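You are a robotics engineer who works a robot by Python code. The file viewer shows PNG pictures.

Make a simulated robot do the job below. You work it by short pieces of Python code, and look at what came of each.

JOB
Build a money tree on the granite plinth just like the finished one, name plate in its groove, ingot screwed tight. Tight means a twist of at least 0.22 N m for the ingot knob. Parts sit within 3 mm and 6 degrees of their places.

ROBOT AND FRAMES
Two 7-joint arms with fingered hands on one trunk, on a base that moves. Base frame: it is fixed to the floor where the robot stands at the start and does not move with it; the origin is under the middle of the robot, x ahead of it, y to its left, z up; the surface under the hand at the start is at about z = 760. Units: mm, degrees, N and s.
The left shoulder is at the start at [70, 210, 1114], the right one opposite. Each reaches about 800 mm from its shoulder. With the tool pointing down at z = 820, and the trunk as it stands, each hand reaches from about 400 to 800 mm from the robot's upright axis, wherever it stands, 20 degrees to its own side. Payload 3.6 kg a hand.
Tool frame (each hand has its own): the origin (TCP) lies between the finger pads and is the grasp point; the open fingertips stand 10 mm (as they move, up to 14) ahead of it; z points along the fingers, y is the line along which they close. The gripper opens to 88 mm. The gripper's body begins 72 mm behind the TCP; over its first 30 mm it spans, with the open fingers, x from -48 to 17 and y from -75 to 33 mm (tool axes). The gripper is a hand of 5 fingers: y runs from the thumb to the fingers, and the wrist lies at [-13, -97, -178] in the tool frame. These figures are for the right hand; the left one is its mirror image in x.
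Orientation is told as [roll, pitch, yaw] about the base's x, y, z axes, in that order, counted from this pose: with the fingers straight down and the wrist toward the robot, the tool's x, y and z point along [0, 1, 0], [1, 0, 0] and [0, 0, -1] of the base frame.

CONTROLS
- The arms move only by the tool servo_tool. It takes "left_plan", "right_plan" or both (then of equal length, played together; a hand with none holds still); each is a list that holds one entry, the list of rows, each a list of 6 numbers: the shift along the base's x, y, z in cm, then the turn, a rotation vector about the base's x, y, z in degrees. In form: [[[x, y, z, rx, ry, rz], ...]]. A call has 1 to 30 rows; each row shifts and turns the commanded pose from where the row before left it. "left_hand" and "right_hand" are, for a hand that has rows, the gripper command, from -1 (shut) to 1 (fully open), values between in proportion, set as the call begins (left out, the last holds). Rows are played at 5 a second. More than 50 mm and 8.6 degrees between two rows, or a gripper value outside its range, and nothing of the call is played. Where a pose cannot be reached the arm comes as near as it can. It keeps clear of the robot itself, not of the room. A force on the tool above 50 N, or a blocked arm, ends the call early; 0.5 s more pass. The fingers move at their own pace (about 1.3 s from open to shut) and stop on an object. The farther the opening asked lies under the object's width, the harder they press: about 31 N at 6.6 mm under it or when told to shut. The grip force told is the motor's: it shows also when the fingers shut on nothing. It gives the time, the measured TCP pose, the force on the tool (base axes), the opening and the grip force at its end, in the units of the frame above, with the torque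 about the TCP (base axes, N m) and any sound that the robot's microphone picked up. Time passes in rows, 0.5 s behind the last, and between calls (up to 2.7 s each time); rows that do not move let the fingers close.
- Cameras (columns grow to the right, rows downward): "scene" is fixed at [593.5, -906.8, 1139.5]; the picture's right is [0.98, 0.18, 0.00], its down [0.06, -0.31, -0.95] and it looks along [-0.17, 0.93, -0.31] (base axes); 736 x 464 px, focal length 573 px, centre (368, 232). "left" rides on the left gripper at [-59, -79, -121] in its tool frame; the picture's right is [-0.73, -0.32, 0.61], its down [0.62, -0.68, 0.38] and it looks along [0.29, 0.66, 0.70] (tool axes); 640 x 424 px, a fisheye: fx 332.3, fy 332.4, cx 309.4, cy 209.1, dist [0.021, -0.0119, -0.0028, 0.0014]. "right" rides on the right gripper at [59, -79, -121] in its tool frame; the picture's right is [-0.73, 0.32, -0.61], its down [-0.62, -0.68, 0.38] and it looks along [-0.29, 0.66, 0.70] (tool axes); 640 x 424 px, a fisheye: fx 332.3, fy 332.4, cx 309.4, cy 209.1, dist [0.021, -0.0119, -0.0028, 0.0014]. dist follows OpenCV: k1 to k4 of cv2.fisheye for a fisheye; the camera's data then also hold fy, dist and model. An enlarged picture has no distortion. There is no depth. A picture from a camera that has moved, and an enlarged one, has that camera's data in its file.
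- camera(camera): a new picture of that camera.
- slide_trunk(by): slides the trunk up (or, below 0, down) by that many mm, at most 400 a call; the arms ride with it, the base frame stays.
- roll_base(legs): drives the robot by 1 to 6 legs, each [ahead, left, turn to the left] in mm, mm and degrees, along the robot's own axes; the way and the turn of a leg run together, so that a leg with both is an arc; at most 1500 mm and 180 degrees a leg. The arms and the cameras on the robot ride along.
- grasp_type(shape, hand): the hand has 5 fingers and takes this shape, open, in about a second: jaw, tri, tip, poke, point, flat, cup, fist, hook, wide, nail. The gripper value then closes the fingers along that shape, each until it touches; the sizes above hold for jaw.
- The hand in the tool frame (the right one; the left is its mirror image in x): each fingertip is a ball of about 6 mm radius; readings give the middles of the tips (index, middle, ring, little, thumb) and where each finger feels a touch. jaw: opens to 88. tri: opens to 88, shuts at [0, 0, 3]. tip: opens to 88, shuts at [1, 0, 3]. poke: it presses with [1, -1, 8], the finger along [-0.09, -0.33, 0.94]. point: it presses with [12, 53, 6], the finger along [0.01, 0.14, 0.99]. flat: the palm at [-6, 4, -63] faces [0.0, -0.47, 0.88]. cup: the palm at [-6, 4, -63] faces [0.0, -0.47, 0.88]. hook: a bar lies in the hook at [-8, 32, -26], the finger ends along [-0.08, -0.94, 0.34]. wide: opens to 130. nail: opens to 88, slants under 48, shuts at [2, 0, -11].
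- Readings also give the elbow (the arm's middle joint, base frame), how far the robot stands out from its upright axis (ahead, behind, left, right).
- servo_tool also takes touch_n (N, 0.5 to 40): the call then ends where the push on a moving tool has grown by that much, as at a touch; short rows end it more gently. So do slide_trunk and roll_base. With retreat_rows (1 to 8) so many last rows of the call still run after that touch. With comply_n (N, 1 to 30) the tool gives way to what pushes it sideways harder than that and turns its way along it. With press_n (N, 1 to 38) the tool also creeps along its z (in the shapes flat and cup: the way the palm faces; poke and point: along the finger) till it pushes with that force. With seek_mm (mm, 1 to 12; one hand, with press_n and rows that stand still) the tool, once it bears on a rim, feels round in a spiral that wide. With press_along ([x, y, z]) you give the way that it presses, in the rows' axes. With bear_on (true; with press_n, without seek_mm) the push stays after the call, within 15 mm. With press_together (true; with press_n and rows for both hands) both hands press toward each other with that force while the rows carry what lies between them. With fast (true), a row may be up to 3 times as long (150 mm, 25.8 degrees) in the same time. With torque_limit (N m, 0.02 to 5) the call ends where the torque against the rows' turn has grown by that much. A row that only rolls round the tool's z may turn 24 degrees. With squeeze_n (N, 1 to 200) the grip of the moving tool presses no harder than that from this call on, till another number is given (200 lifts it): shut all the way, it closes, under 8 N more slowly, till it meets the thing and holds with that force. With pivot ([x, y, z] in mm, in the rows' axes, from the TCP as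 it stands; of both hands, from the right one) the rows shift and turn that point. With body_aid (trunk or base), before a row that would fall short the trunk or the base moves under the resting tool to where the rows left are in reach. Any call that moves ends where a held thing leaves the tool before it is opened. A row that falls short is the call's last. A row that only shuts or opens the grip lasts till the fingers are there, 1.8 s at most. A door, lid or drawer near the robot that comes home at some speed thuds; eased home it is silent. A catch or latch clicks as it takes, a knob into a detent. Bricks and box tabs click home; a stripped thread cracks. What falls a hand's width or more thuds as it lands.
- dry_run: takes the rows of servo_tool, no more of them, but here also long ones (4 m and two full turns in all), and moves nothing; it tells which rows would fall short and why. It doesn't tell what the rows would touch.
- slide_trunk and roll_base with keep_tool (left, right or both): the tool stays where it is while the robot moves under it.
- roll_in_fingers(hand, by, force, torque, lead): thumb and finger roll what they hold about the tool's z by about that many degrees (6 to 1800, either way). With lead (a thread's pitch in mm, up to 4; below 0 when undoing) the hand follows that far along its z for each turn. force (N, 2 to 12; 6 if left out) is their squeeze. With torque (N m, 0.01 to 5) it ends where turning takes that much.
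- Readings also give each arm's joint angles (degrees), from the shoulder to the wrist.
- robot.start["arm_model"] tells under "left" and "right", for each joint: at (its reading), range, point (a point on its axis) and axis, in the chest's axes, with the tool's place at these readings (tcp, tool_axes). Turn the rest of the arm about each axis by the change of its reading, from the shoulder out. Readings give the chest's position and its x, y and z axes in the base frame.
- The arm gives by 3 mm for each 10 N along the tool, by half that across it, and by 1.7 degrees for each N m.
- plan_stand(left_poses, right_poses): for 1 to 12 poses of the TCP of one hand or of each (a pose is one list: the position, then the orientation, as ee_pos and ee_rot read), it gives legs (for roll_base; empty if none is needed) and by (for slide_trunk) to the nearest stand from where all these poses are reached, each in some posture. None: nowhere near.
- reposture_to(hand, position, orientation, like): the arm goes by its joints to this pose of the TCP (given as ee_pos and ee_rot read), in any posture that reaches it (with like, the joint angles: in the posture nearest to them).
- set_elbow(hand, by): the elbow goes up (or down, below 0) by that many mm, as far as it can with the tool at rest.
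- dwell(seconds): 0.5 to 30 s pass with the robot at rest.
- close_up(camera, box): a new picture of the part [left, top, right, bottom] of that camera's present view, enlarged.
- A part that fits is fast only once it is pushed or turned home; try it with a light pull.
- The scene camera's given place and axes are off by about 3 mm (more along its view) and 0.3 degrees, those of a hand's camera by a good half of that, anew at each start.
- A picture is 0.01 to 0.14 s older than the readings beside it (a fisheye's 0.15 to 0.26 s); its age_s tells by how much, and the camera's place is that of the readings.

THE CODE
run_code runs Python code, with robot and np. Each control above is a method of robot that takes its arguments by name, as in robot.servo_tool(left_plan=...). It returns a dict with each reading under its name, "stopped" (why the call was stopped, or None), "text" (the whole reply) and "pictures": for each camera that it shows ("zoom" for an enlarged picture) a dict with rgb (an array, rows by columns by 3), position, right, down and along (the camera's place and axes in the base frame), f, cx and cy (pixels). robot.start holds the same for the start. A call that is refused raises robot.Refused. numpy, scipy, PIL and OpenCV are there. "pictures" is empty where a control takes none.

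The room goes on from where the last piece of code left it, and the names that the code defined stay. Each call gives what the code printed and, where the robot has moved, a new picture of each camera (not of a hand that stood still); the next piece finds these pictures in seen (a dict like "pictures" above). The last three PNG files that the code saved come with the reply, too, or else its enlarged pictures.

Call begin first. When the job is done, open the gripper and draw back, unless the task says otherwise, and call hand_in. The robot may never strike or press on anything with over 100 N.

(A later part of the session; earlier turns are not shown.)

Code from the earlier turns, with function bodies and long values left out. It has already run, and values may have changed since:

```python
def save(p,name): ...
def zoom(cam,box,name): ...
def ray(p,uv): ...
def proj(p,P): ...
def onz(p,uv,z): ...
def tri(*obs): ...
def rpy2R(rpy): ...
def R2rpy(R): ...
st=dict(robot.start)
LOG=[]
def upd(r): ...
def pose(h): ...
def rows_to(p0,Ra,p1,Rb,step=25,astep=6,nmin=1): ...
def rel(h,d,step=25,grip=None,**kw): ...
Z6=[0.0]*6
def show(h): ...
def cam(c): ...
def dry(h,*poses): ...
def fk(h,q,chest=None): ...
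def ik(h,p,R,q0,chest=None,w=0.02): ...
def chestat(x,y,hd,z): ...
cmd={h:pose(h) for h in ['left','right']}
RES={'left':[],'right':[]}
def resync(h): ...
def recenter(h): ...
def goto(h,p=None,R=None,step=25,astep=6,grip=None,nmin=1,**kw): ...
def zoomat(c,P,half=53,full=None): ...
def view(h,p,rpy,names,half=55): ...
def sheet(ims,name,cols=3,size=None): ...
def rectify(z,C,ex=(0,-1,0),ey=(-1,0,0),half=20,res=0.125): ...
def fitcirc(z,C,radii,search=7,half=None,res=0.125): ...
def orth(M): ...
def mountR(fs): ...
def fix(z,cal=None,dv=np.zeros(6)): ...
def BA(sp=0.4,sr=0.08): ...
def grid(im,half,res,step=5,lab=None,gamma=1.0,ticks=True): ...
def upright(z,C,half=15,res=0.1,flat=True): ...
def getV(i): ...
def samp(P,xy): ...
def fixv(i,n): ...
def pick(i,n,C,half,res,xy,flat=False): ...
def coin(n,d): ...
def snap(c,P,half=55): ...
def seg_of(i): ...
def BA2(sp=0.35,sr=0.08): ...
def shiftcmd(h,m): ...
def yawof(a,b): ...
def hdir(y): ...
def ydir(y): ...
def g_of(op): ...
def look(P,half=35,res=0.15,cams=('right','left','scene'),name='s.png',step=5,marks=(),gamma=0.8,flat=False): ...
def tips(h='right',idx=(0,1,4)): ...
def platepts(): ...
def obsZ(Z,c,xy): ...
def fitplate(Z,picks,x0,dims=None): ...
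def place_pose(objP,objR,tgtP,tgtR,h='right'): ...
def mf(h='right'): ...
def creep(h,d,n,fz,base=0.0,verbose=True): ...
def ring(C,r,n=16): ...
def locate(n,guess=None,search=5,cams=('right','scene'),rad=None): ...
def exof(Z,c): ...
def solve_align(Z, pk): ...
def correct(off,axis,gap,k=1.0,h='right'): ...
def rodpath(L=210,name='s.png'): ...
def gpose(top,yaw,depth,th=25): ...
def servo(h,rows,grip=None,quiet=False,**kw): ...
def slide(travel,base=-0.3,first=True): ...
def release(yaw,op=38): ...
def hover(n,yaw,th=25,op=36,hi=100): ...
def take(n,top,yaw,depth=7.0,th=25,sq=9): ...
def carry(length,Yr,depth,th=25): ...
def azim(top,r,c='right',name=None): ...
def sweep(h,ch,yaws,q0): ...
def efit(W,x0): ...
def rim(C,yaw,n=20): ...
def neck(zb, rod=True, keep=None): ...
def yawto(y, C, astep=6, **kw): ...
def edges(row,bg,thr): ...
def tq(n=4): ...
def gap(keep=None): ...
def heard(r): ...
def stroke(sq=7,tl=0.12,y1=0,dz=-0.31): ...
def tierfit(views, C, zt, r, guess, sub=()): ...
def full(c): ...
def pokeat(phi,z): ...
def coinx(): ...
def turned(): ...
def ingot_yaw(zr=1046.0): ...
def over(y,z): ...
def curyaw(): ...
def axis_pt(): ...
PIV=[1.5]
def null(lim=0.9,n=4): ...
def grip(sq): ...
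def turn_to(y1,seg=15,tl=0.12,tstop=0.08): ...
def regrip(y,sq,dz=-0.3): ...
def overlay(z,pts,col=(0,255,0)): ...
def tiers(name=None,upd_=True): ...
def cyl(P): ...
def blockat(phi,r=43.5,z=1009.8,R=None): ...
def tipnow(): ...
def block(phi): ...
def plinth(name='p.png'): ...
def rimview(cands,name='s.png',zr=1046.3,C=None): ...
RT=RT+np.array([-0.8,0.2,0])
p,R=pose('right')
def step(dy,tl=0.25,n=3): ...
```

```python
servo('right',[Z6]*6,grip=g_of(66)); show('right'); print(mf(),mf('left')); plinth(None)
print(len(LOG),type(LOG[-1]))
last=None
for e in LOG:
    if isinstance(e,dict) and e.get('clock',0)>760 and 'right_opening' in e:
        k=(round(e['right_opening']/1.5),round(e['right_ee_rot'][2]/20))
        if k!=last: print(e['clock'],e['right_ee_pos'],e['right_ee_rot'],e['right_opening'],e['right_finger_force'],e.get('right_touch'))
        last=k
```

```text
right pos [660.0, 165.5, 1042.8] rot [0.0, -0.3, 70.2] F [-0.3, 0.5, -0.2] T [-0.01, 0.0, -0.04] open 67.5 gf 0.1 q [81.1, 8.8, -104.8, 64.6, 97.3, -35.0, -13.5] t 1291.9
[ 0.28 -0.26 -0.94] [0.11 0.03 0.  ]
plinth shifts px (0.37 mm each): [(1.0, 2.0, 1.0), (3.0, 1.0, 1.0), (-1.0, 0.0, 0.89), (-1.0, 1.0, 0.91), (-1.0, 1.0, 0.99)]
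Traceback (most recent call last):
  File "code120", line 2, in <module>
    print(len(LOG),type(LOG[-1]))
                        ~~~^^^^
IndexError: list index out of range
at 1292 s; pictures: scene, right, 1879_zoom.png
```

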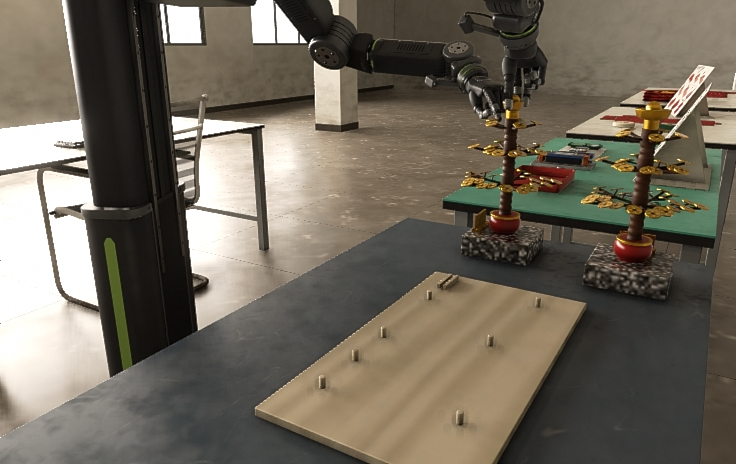

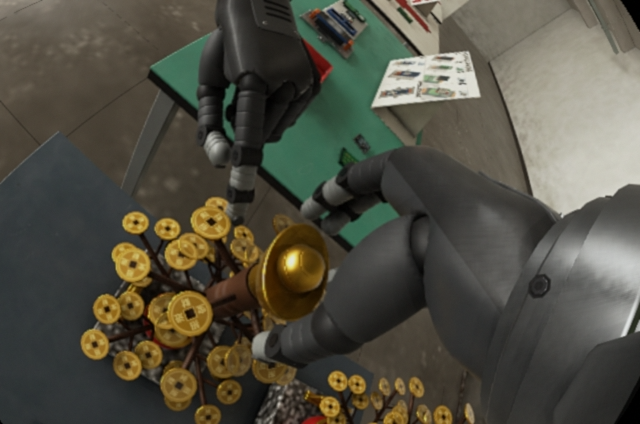

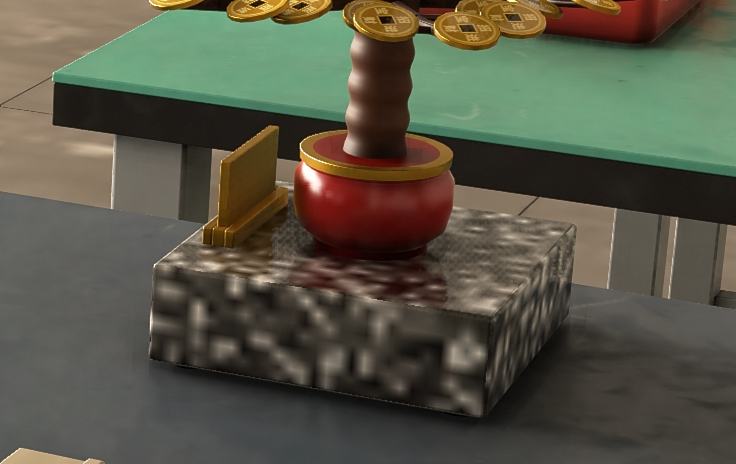

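```python
print([ (j['range']) for j in robot.start['arm_model']['right']['joints']] if 'joints' in robot.start['arm_model']['right'] else robot.start['arm_model']['right'])
for ys in ([80,90,100,110,120,130,140,150,160],[50,30,10,0,-10,-20,-30,-40,-50]):
    r=dry('right',*[(over(y,1042.3),rpy2R([0,0,y])) for y in ys]); print(ys,'\n',r['text'][:900])
print({k:st[k] for k in st if 'chest' in k or 'base' in k or 'elbow' in k})
```

```text
{'at': [54.76, 77.75, -37.47, 123.13, -110.6, 80.67, -139.41], 'range': [[-66.0, 170.0], [-23.0, 147.0], [-147.0, 147.0], [2.0, 144.0], [-164.0, 164.0], [-81.0, 81.0], [-172.0, 172.0]], 'point': [[66.9, -141.2, 0.5], [66.9, -209.1, 0.6], [82.9, -299.1, -10.6], [147.7, -505.2, -27.6], [231.6, -467.1, 4.5], [369.1, -339.8, 68.7], [402.4, -339.9, 24.9]], 'axis': [[0.0, -1.0, 0.001], [-0.5748, -0.0009, -0.8183], [0.1736, -0.9774, -0.1209], [-0.2851, -0.1674, 0.9438], [0.6945, 0.6426, 0.3238], [-0.518, 0.7588, -0.3948], [0.6053, -0.0008, -0.796]], 'slides': [False, False, False, False, False, False, False], 'tcp': [466.8, -327.4, -108.8], 'tool_axes': [[-0.0002, 1.0, -0.0012], [1.0, 0.0002, 0.0044], [0.0044, -0.0012, -1.0]]}
[80, 90, 100, 110, 120, 130, 140, 150, 160] 
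 right hand would fall short: row 5, 6, 7, 8, 9 (row 5: the arm is stretched; short by 1.0 mm and 8.0 degrees; no clear posture reaches the last pose from here; it does with the base 200.0 mm ahead and 0.0 to the left; with body_aid the robot looks for a place from which the rows are in reach)
right fingertips at the last pose, as now bent (base frame): [[616.0, 173.0, 1038.0], [621.0, 187.0, 1038.0], [668.0, 184.0, 1089.0], [672.0, 193.0, 1093.0], [693.0, 154.0, 1039.0]]
[50, 30, 10, 0, -10, -20, -30, -40, -50] 
 every row is in reach
right fingertips at the last pose, as now bent (base frame): [[688.0, 139.0, 1038.0], [676.0, 130.0, 1038.0], [638.0, 156.0, 1089.0], [629.0, 150.0, 1093.0], [631.0, 195.0, 1039.0]]
{'left_elbow': [256.4, 431.6, 1150.1], 'right_elbow': [478.7, -161.1, 1314.7], 'chest position': [94.2, 35.8, 1368.8], 'chest axes': [[0.9963, 0.086, -0.0032], [-0.086, 0.9963, -0.001], [0.0031, 0.0013, 1.0]]}
at 1292 s; pictures: scene
```

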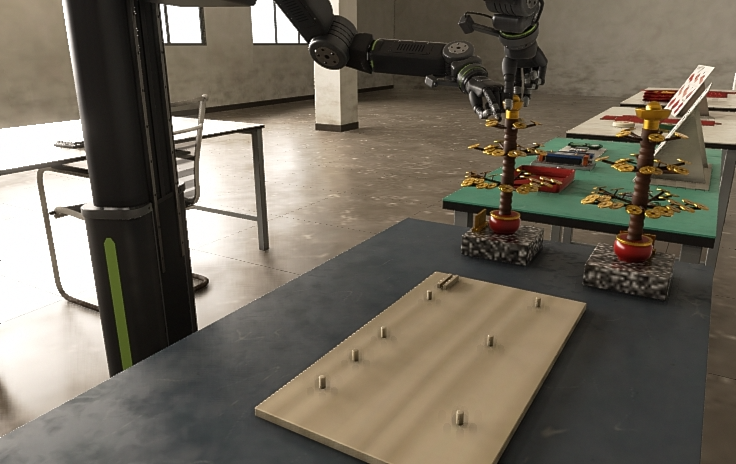

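```python
AX=np.array([657.0,165.9])
def place(y,z=1042.3,piv=2.5):
    C=np.array([AX[0],AX[1],z]); yawto(y,C,astep=5,quiet=True) if abs(y-curyaw())>0.2 else None
    for i in range(2):
        upd(robot.dwell(seconds=0.5)); d=C+piv*ydir(y)-pose('right')[0]
        if np.linalg.norm(d)<0.6: break
        rel('right',d,quiet=True)
    upd(robot.dwell(seconds=0.5)); cmd['right']=(pose('right')[0],cmd['right'][1]); RES['right']=[]; show('right')
place(73); rimview([64,70,76])
grip(5); print(st['right_fingertips'],st['right_touch'])
```

```text
right pos [657.5, 169.0, 1042.0] rot [0.1, -0.1, 73.0] F [0.5, 0.3, -0.4] T [0.01, 0.01, 0.01] open 67.5 gf 0.1 q [80.1, 8.3, -103.0, 63.2, 99.3, -36.8, -18.9] t 1294.9
grip: opening 42.3 gf 5.2 pivot 4.5 F [ 0.24  0.67 -0.15]
[[7.0, 22.4, 3.4], [-7.5, 22.9, 2.7], [-20.8, -5.2, -53.4], [-30.1, -5.9, -57.8], [0.9, -32.5, 2.5]] [[5.1, 19.9, 2.4], [-5.3, 19.5, 2.3], None, None, [1.0, -29.3, -3.1]]
at 1298 s; pictures: scene, right, s.png
```

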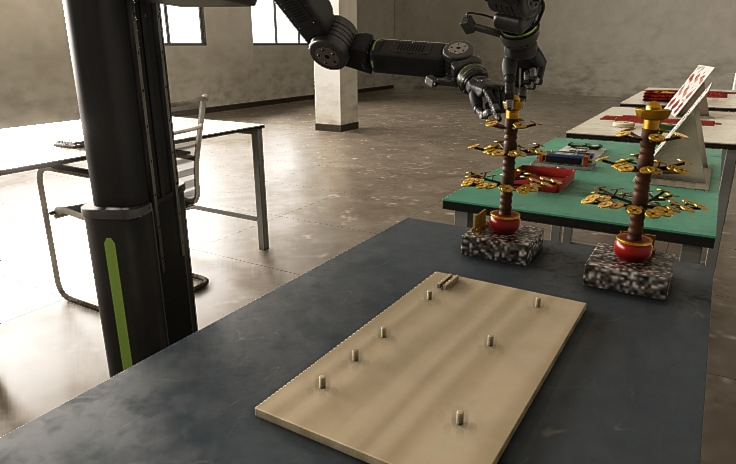

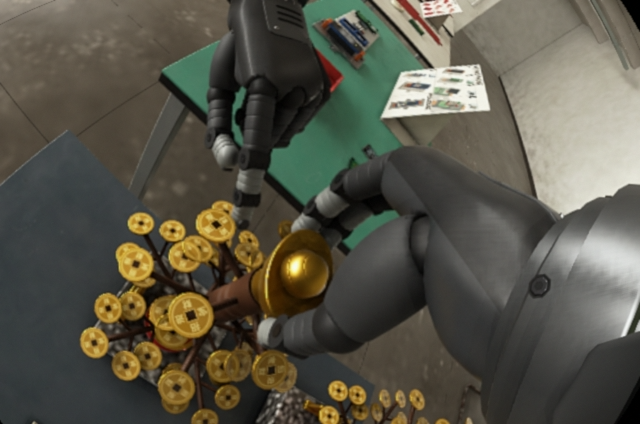

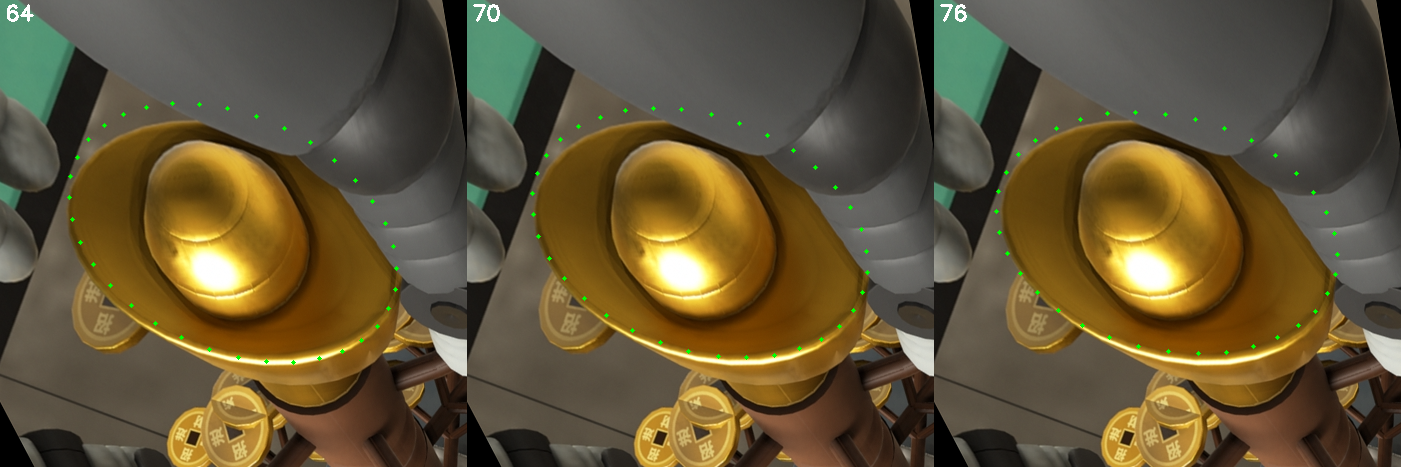

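```python
PIV[0]=3.6
for i in range(5):
    t=step(8,n=2)
    if st['right_opening']<37 or t>0.16: break
TG=[69,33,70]; tiers('s.png'); plinth(None); show('right')
```

```text
yaw 65.0 F [0.03 1.28 0.12] Tz 0.000 open 33.4 thumb [0.7, -28.9, 3.0] FL [-0.07 -0.07  0.4 ] ltouch [-15.9, 53.7, -0.9]  
   tier 0 [73.6 68.6 68.1] 68.6
   tier 1 [35.  33.5 32.4 32.7] 33.1
   tier 2 [70.9 68.6 68.3] 68.6
plinth shifts px (0.37 mm each): [(1.0, 2.0, 0.99), (3.0, 1.0, 1.0), (-1.0, 0.0, 0.88), (-1.0, 1.0, 0.91), (-1.0, 1.0, 0.99)]
right pos [658.2, 168.0, 1040.8] rot [0.5, -0.1, 65.5] F [0.2, 0.0, -0.5] T [0.01, -0.06, 0.02] open 33.4 gf 3.3 q [82.5, 8.3, -108.3, 66.3, 93.0, -32.0, -2.7] t 1302.1
at 1302 s; pictures: scene, right, s.png
```

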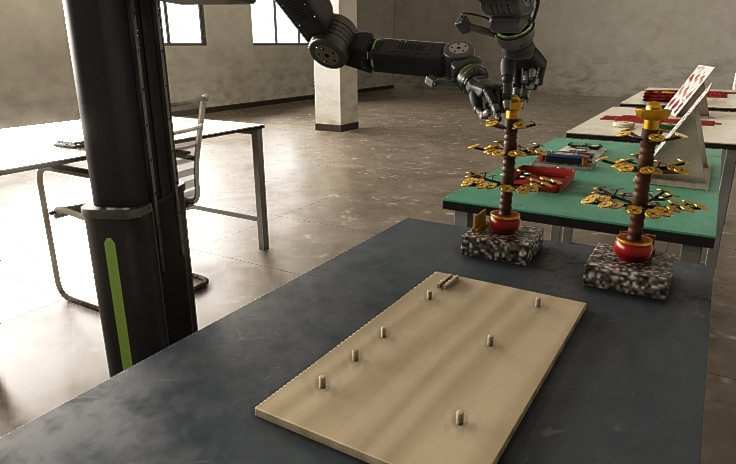

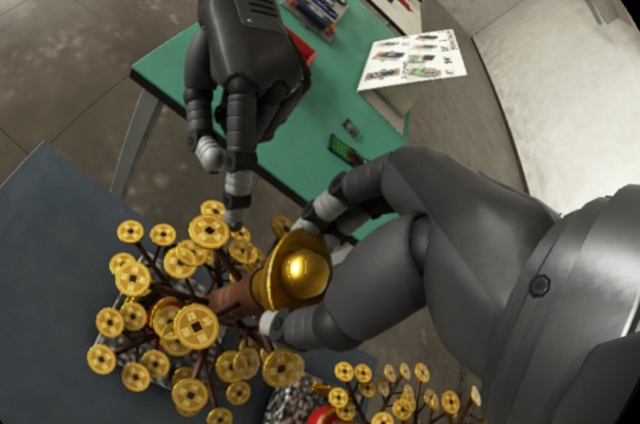

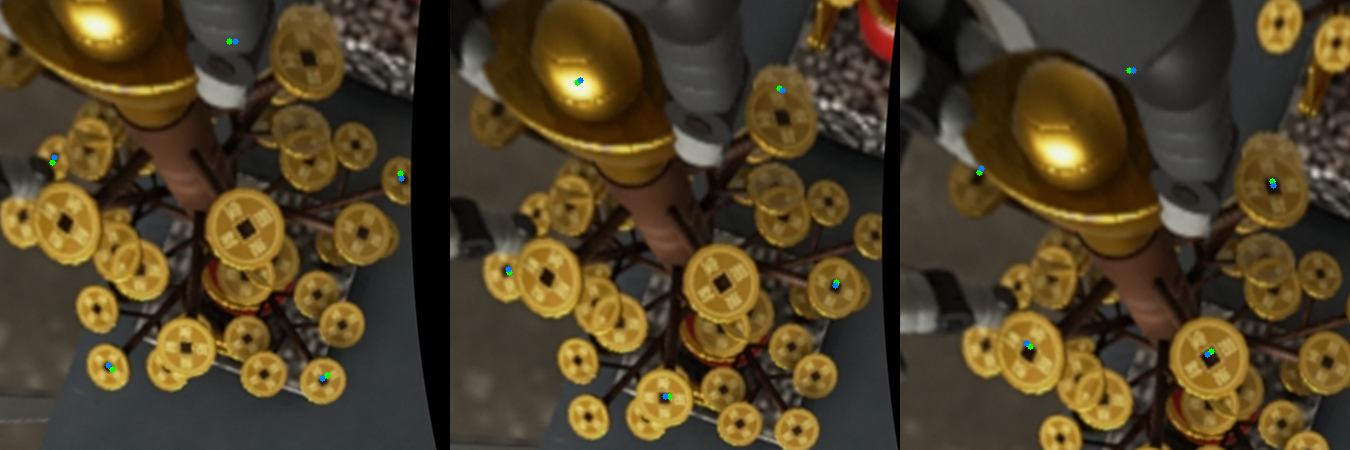

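```python
for i in range(3):
    r=upd(robot.dwell(seconds=0.7)); print(r['right_opening'],r['right_finger_force'],r['right_fingertips'][:2],r['right_fingertips'][4],r.get('right_touch'),r.get('left_touch'))
print(r['text'])
Z=look([RT[0],RT[1],1038],half=40,res=0.17,step=10,name='t.png')
rimview([58,65,72])
```

```text
33.4 3.3 [[7.5, 20.2, 2.9], [-7.4, 19.2, 3.4]] [0.7, -28.9, 3.0] [[7.5, 19.5, 3.1], [-6.0, 17.3, 3.3], None, None, [-0.6, -28.3, -0.7]] None
33.4 3.6 [[7.5, 20.2, 2.9], [-7.4, 19.2, 3.4]] [0.7, -28.9, 3.0] [[7.0, 19.3, 3.0], [-5.5, 17.5, 3.1], None, None, [0.0, -27.3, -1.4]] None
33.4 3.7 [[7.5, 20.2, 2.9], [-7.4, 19.2, 3.4]] [0.7, -28.9, 3.0] [[7.3, 18.7, 2.6], [-5.7, 18.3, 3.2], None, None, [-0.2, -27.7, -0.7]] None
clock: 1304.2
left_ee_pos: [620.0, 250.0, 986.1]
left_ee_rot: [-0.1, -24.9, -59.4]
left_wrist_force: [0.3, 0.4, -0.4]
left_mean force: [-0.17, -0.27, -0.03]
left_wrist_torque: [-0.02, 0.0, -0.01]
left_opening: 0.1
left_finger_force: 0.1
left_shape: point
left_fingertips: [[-12.5, 52.8, 0.0], [7.9, -6.6, -47.5], [20.0, -7.4, -53.0], [30.5, -8.7, -57.0], [-14.7, 25.7, -22.5]]
left_joint angles: [25.6, 36.3, -31.1, 76.9, 100.2, -52.1, -71.9]
left_elbow: [256.8, 430.1, 1151.2]
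right_ee_pos: [658.2, 168.0, 1040.8]
right_ee_rot: [0.4, -0.2, 65.3]
right_wrist_force: [-0.9, 1.0, -0.6]
right_mean force: [-0.68, 0.92, 0.1]
right_wrist_torque: [0.04, -0.05, 0.02]
right_opening: 33.4
right_finger_force: 3.7
right_shape: tri
right_fingertips: [[7.5, 20.2, 2.9], [-7.4, 19.2, 3.4], [-20.7, -3.7, -52.1], [-30.7, -6.1, -56.4], [0.7, -28.9, 3.0]]
right_touch: [[7.3, 18.7, 2.6], [-5.7, 18.3, 3.2], -, -, [-0.2, -27.7, -0.7]]
right_joint angles: [82.5, 8.3, -108.3, 66.3, 92.9, -32.1, -2.6]
right_elbow: [481.6, -161.6, 1322.9]
trunk travel left (down, up): [-906.0, 34.0]
robot x, y, heading: [84.5, 34.6, 4.7]
stands out: [635.0, 267.0, 456.0, 300.0]
chest position: [93.1, 36.7, 1372.0]
chest axes: [[0.9963, 0.086, -0.0035], [-0.086, 0.9963, -0.0013], [0.0034, 0.0016, 1.0]]
at 1305 s; pictures: scene, t.png, s.png
```

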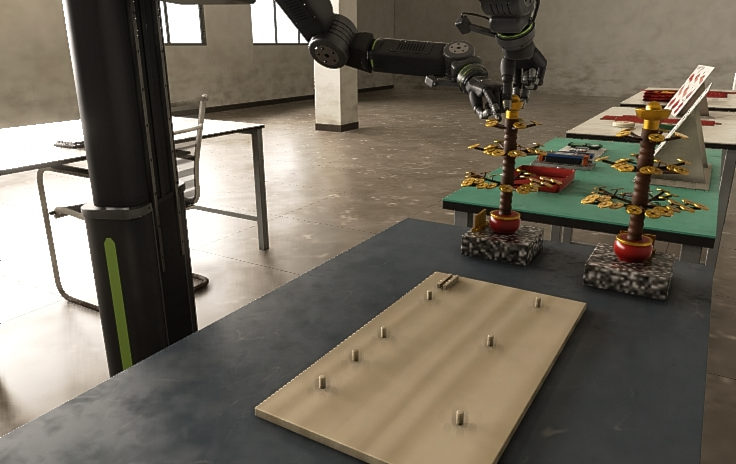

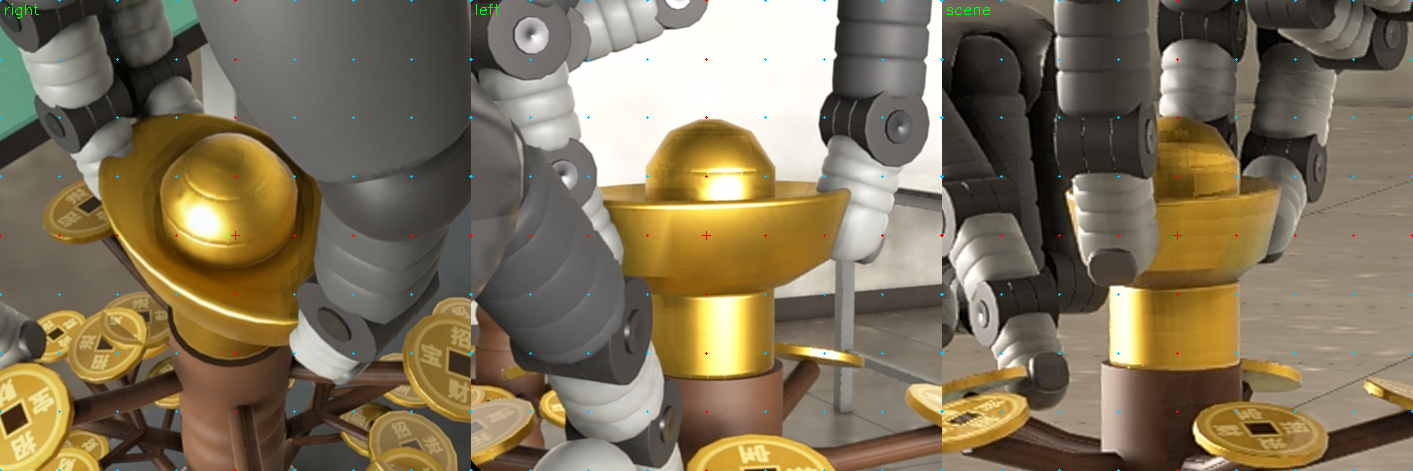

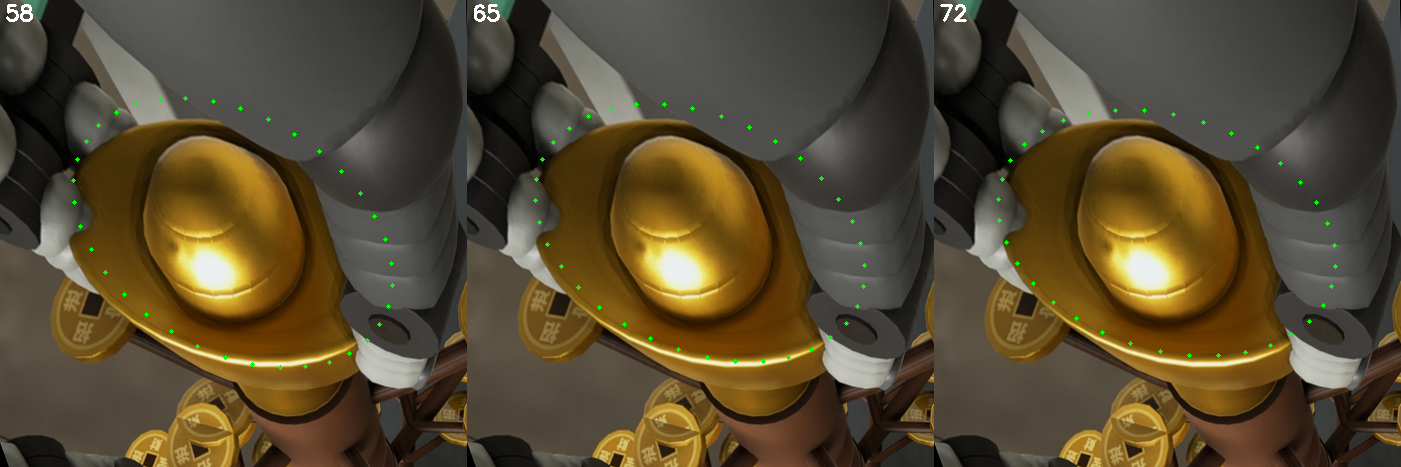

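```python
servo('right',[Z6]*5,grip=g_of(62)); place(72,z=1043.0,piv=2.0)
r=servo('right',[Z6]*9,grip=g_of(38),squeeze_n=10); T=np.array(st['right_fingertips']); print(T[[0,1,4]],r.get('right_touch'),mf())
PIV[0]=2.5; null()
for i in range(4):
    t=step(10,n=2); print('   gf',st['right_finger_force'],np.array(st['right_fingertips'])[[0,1,4]].tolist())
    if t>0.17 or np.hypot(*mf()[:2])>3: break
tiers('s.png'); plinth(None); show('right'); y=curyaw(); rimview([round(y),round(y+8),round(y+16)],'t.png')
```

```text
right pos [657.0, 167.5, 1042.4] rot [0.2, -0.2, 72.1] F [0.5, -0.3, -0.7] T [0.0, 0.03, 0.01] open 64.1 gf 0.0 q [79.8, 8.3, -103.6, 63.2, 98.8, -35.8, -17.7] t 1310.7
[[  8.3  24.3   3.6]
 [ -7.6  23.5   3.7]
 [ -0.5 -29.6   2.1]] [[5.0, 21.2, 1.2], [-4.9, 19.9, 1.7], None, None, [0.8, -28.2, -3.5]] [ 0.1  -1.51 -0.05]
 yaw 62.0 F [ 1.57 -1.08  0.25] Tz 0.015 open 32.8 thumb [-0.3, -27.7, 2.9] FL [ 0.13  0.26 -0.15] ltouch [-17.5, 55.0, 0.9]  
   gf 0.9 [[8.1, 21.9, 3.9], [-6.6, 18.9, 3.6], [-0.3, -27.7, 2.9]]
 yaw 52.0 F [ 0.24 -1.36 -0.23] Tz 0.030 open 32.7 thumb [-0.4, -27.7, 3.0] FL [0.02 0.42 0.13] ltouch [-17.3, 54.6, 1.1]  
   gf 0.4 [[8.1, 23.1, 4.4], [-6.6, 18.9, 3.6], [-0.4, -27.7, 3.0]]
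 yaw 42.0 F [-0.41 -1.09  0.02] Tz 0.025 open 32.3 thumb [-0.4, -27.7, 3.0] FL [ 0.18 -0.03  0.32] ltouch [-17.3, 54.6, 1.1]  
   gf 0.8 [[7.7, 22.0, 3.3], [-6.6, 18.9, 3.6], [-0.4, -27.7, 3.0]]
 yaw 32.0 F [-0.06  0.48  0.08] Tz 0.020 open 31.0 thumb [-0.4, -25.9, 3.3] FL [-0.09 -0.19  0.29] ltouch [-17.3, 54.6, 1.1]  
   gf 0.4 [[7.7, 22.0, 3.3], [-6.6, 18.9, 3.6], [-0.4, -25.9, 3.3]]
   tier 0 [69.4 69.8] 69.6
   tier 1 [32.6 34.1 33.9] 33.9
   tier 2 [69.2 71.8 71.1] 71.1
plinth shifts px (0.37 mm each): [(1.0, 2.0, 1.0), (3.0, 1.0, 1.0), (-1.0, 0.0, 0.89), (-1.0, 1.0, 0.9), (-1.0, 1.0, 0.99)]
right pos [658.1, 164.6, 1040.9] rot [0.3, -0.1, 32.2] F [-0.1, 0.3, 1.3] T [-0.02, 0.02, 0.02] open 31.0 gf 0.4 q [88.8, 5.0, -117.5, 75.6, 57.6, -40.0, 67.2] t 1334.0
at 1334 s; pictures: scene, right, s.png, t.png
```

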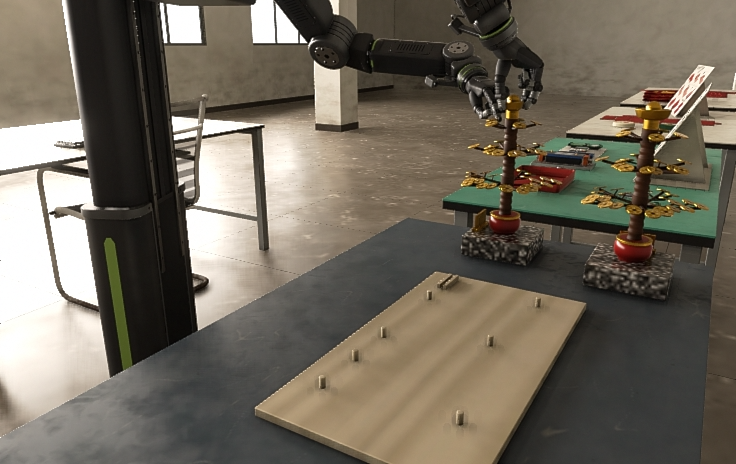

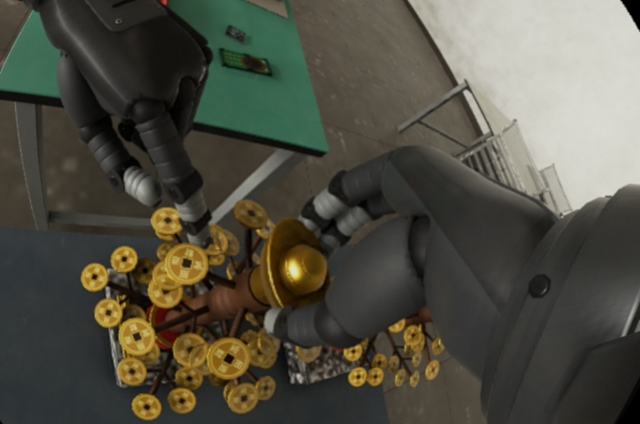

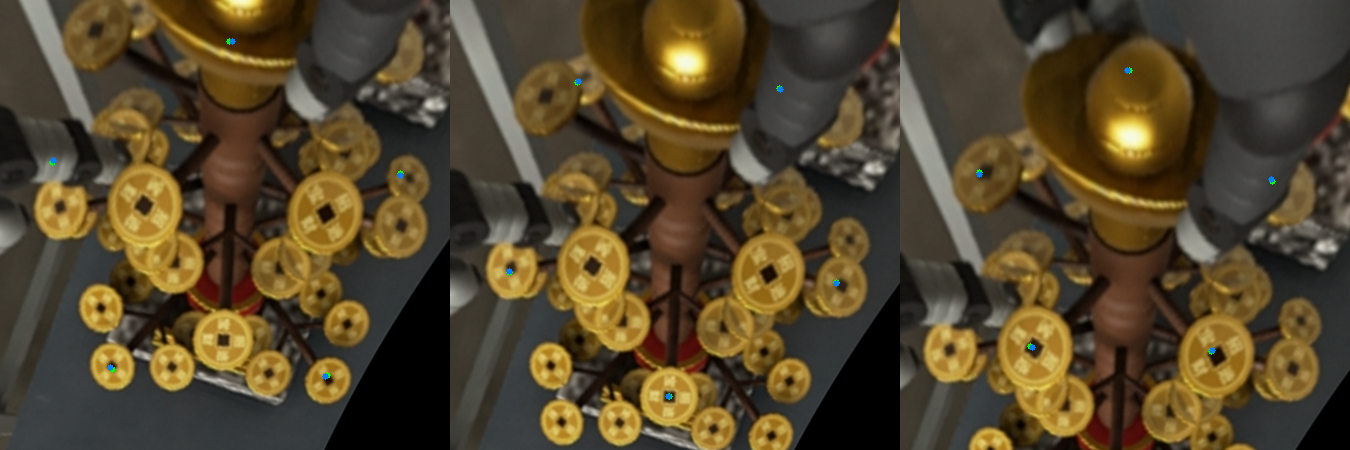

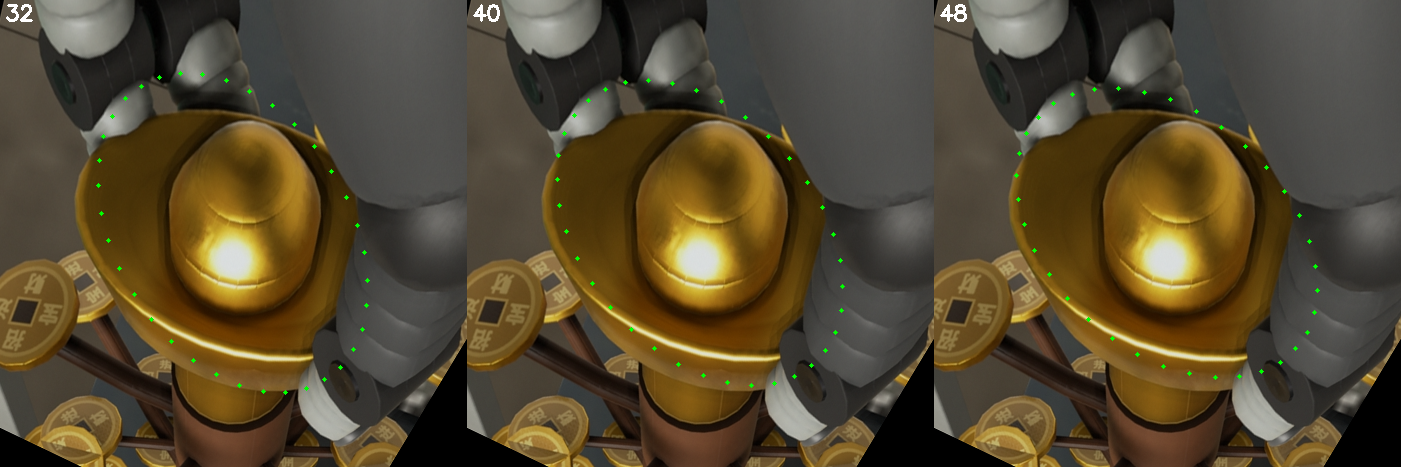

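```python
r=servo('right',[Z6]*5,grip=g_of(62),squeeze_n=10); print(r['right_opening'])
place(32,z=1043,piv=1.0)
r=yawto(90,np.array([AX[0],AX[1],1043.]),astep=5,quiet=True); print(r['stopped']); place(90,z=1043,piv=1.0)
pl,Rl=pose('left'); pr,Rr_=pose('right')
print('left tip',tipnow(),'right tips',[cyl(pr+Rr_@np.array(t)).tolist() for t in st['right_fingertips']],mf('left'),mf())
Z=look([RT[0]-10,RT[1]+35,1045],half=55,res=0.23,step=10,name='t.png'); rimview([60,66,72])
```

```text
65.2
right pos [658.4, 165.6, 1042.6] rot [0.3, -0.1, 32.2] F [0.0, -0.5, 0.8] T [0.0, 0.0, -0.01] open 65.2 gf 0.0 q [88.9, 4.8, -117.3, 75.7, 57.7, -40.4, 67.2] t 1339.2
None
right pos [658.4, 167.0, 1043.9] rot [0.5, -0.2, 90.1] F [-0.1, -0.4, -0.5] T [-0.04, -0.02, -0.02] open 65.2 gf 0.0 q [75.6, 4.5, -93.8, 50.7, 110.8, -49.9, -51.0] t 1345.1
left tip [  42.3  122.1 1008.5] right tips [[37.6, 98.7, 1040.5], [38.6, 77.5, 1041.3], [24.1, -12.0, 1091.5], [33.3, -10.9, 1095.8], [37.2, -87.7, 1041.2]] [-0.17 -0.05  0.41] [ 0.18 -0.12  0.  ]
at 1346 s; pictures: scene, right, t.png, s.png
```

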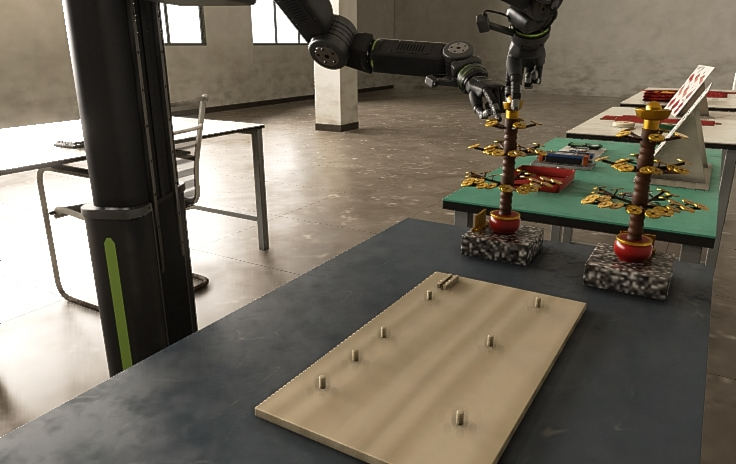

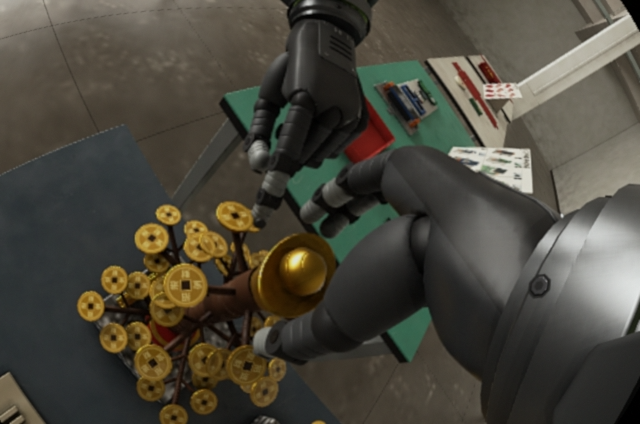

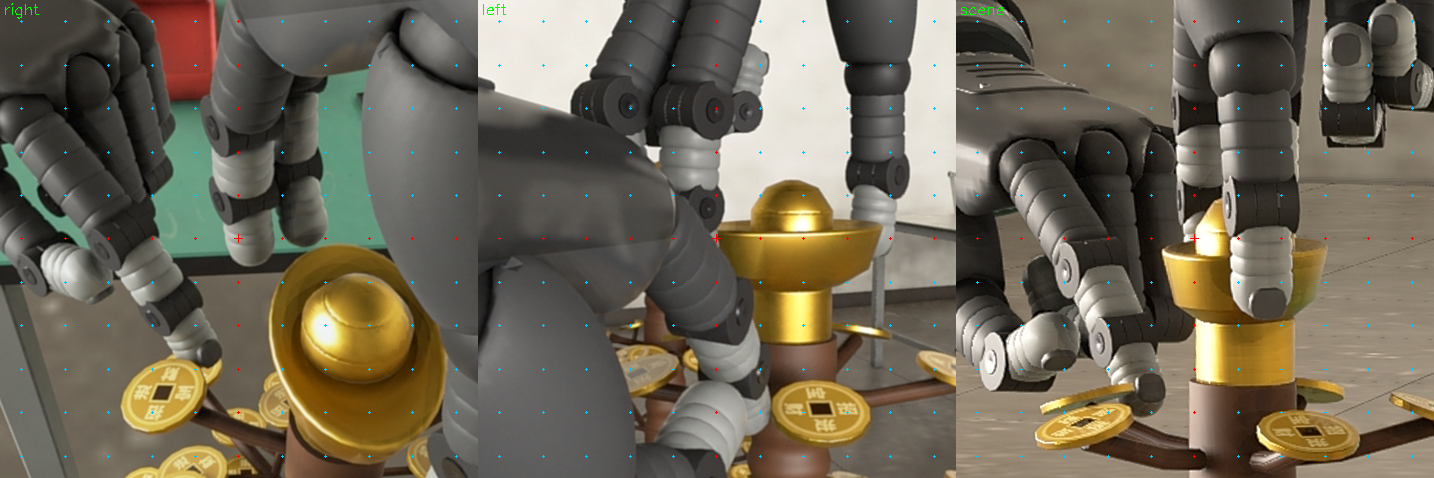

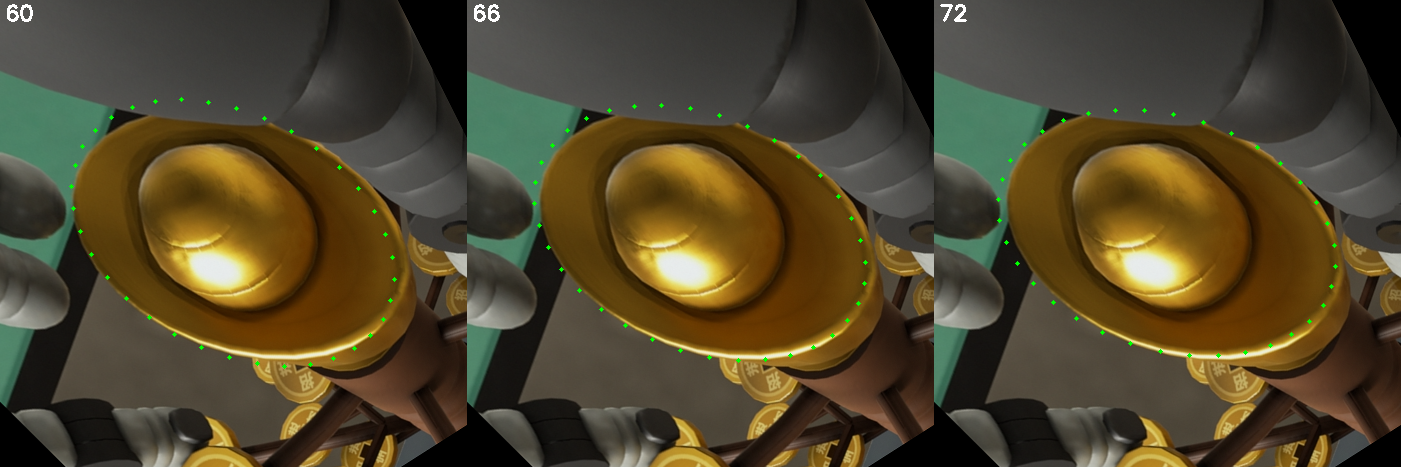

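```python
servo('right',[Z6]*3,grip=g_of(56))
r=yawto(104,np.array([AX[0],AX[1],1043.]),astep=2.5,touch_n=3); print(r['stopped']); place(104,z=1043,piv=1.0); print(mf('left'),mf())
r=servo('right',[Z6]*9,grip=-1,squeeze_n=10); T=np.array(st['right_fingertips']); print(T[[0,1,4]],r.get('right_touch'),mf(),tq(2)); show('right')
rimview([40,52,64]); Z=look([RT[0],RT[1],1038],half=40,res=0.17,step=10,name='t.png'); plinth(None)
```

```text
None
right pos [655.5, 165.1, 1043.0] rot [0.4, -0.1, 104.0] F [0.5, 0.0, 0.0] T [-0.01, 0.03, 0.04] open 56.0 gf 0.0 q [74.0, -2.0, -88.5, 36.4, 114.6, -62.9, -71.9] t 1352.1
[ 0.31 -0.04  0.36] [ 0.13 -0.25 -0.42]
[[  7.1  16.5   2.7]
 [ -8.3  22.6   2.6]
 [ -1.3 -22.7   2.5]] [[6.8, 15.1, 3.4], [-7.9, 21.4, 2.9], None, None, [-1.2, -20.7, 2.0]] [-0.46  0.37 -0.09] [0.07 0.03 0.04]
right pos [655.9, 166.0, 1042.6] rot [0.4, -0.3, 104.1] F [-1.6, 0.5, 0.9] T [0.06, 0.01, 0.05] open 28.3 gf 10.3 q [73.9, -2.0, -88.4, 36.3, 114.7, -63.0, -72.2] t 1356.1
plinth shifts px (0.37 mm each): [(1.0, 2.0, 1.0), (3.0, 1.0, 1.0), (-1.0, 0.0, 0.89), (-1.0, 1.0, 0.9), (-1.0, 1.0, 0.99)]
at 1357 s; pictures: scene, right, s.png, t.png
```

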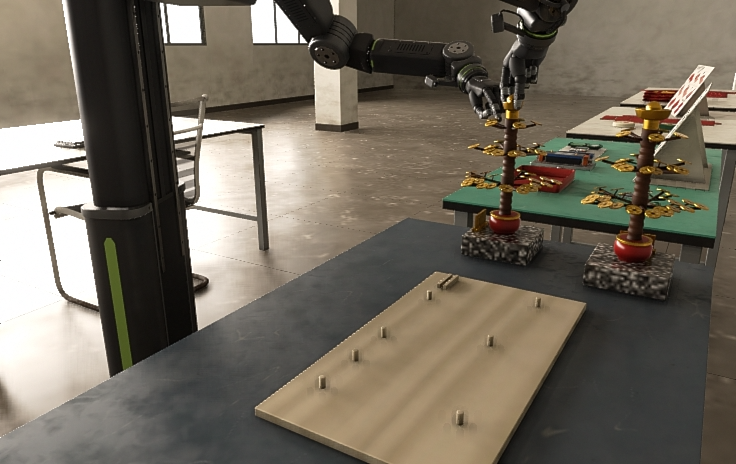

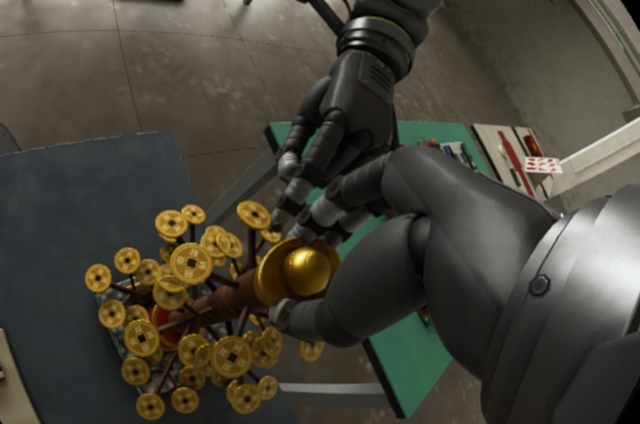

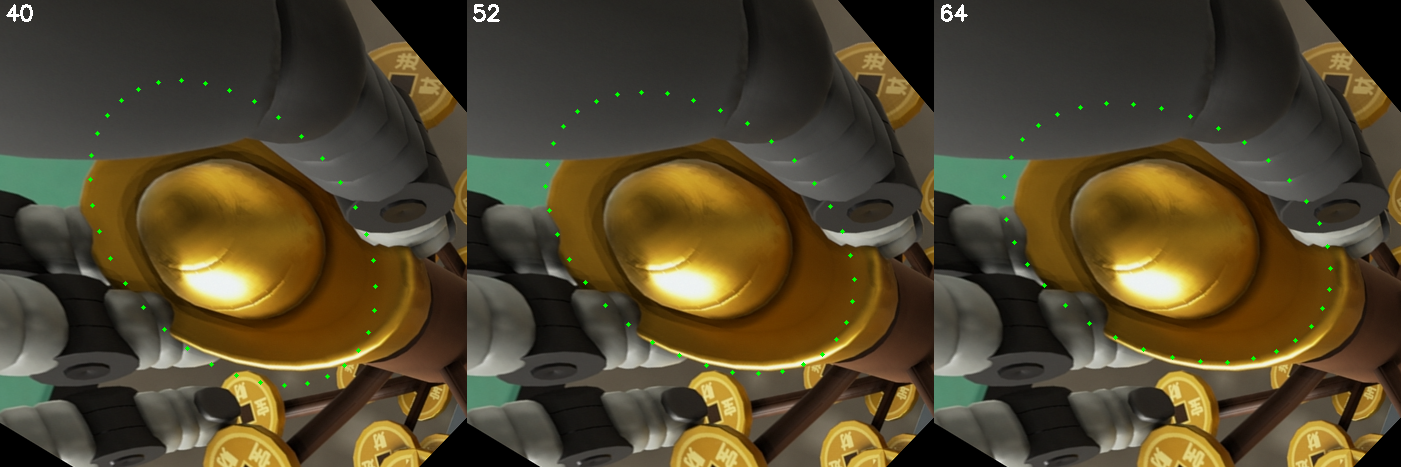

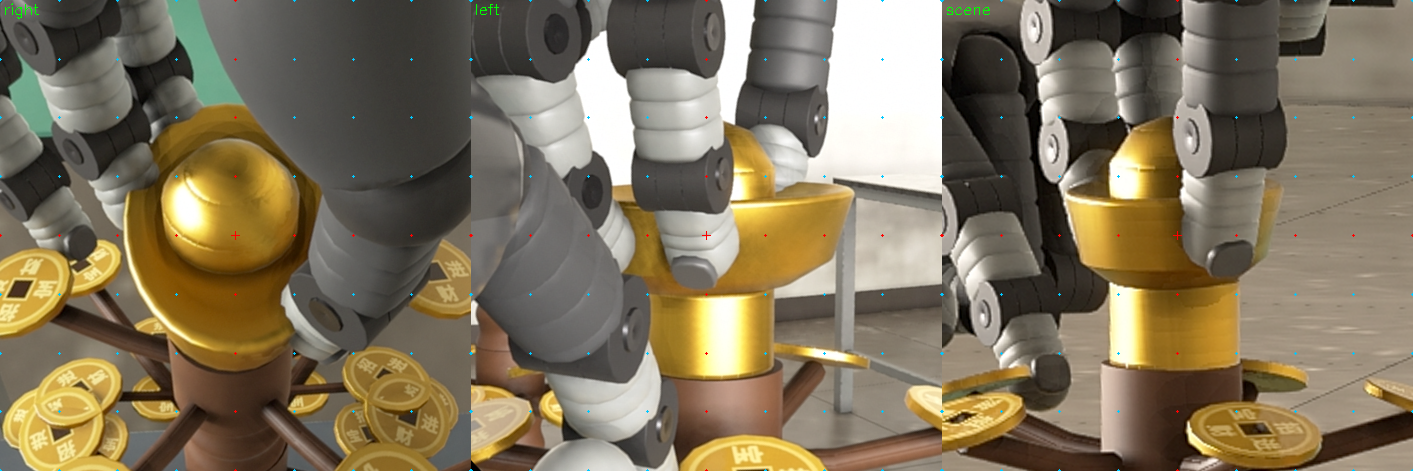

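```python
def axis_pt():
    p,R=cmd['right']; return p+R@OFF
pr,Rr_=pose('right'); cmd['right']=(pr,cmd['right'][1]); RES['right']=[]
OFF=Rr_.T@(np.r_[AX,pr[2]]-pr); print('axis in tool',OFF)
def step(dy,tl=0.25,n=3):
    r=yawto(curyaw()-dy,axis_pt(),astep=2.5,torque_limit=tl,quiet=True); T=tq(n); F=mf(); FL=mf('left'); null(1.2,3)
    print(' yaw %.1f'%curyaw(),st['right_ee_rot'][2],'F',F,'Tz %.3f'%T[2],'open',st['right_opening'],'gf',st['right_finger_force'],np.array(st['right_fingertips'])[[0,1,4],:2].tolist(),'FL',FL,r['stopped'] or '',heard(r) or '')
    return T[2]
for i in range(4):
    t=step(10)
    if t>0.2 or np.hypot(*mf()[:2])>3: break
tiers('s.png'); plinth(None); show('right'); y=curyaw(); rimview([round(y-46),round(y-38),round(y-30)],'t.png')
```

```text
axis in tool [-1.04 -0.36 -0.01]
 yaw 94.0 94.2 F [-3.67  1.27  0.6 ] Tz 0.070 open 18.7 gf 10.1 [[8.2, 11.1], [-7.9, 17.2], [-1.2, -21.6]] FL [0.42 0.73 0.29]  
 yaw 84.0 84.3 F [-3.49 -0.4  -0.01] Tz 0.050 open 18.3 gf 9.7 [[7.6, 9.8], [-7.7, 16.9], [-0.1, -18.7]] FL [0.28 0.42 0.03]  
   tier 0 [66.  67.9] 67.0
   tier 1 [30.6 31.7] 31.2
   tier 2 [69.  71.8 69.1] 69.1
plinth shifts px (0.37 mm each): [(0.0, 1.0, 0.99), (-2.0, 3.0, 1.0), (3.0, 4.0, 0.87), (3.0, 1.0, 0.9), (3.0, 2.0, 0.97)]
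right pos [648.9, 166.4, 1044.2] rot [0.6, -0.4, 84.3] F [-4.7, -0.7, 0.5] T [0.0, -0.01, 0.01] open 18.3 gf 9.7 q [78.3, 7.6, -99.7, 58.7, 109.9, -42.8, -39.8] t 1369.5
at 1372 s; pictures: scene, right, left, s.png, t.png
```

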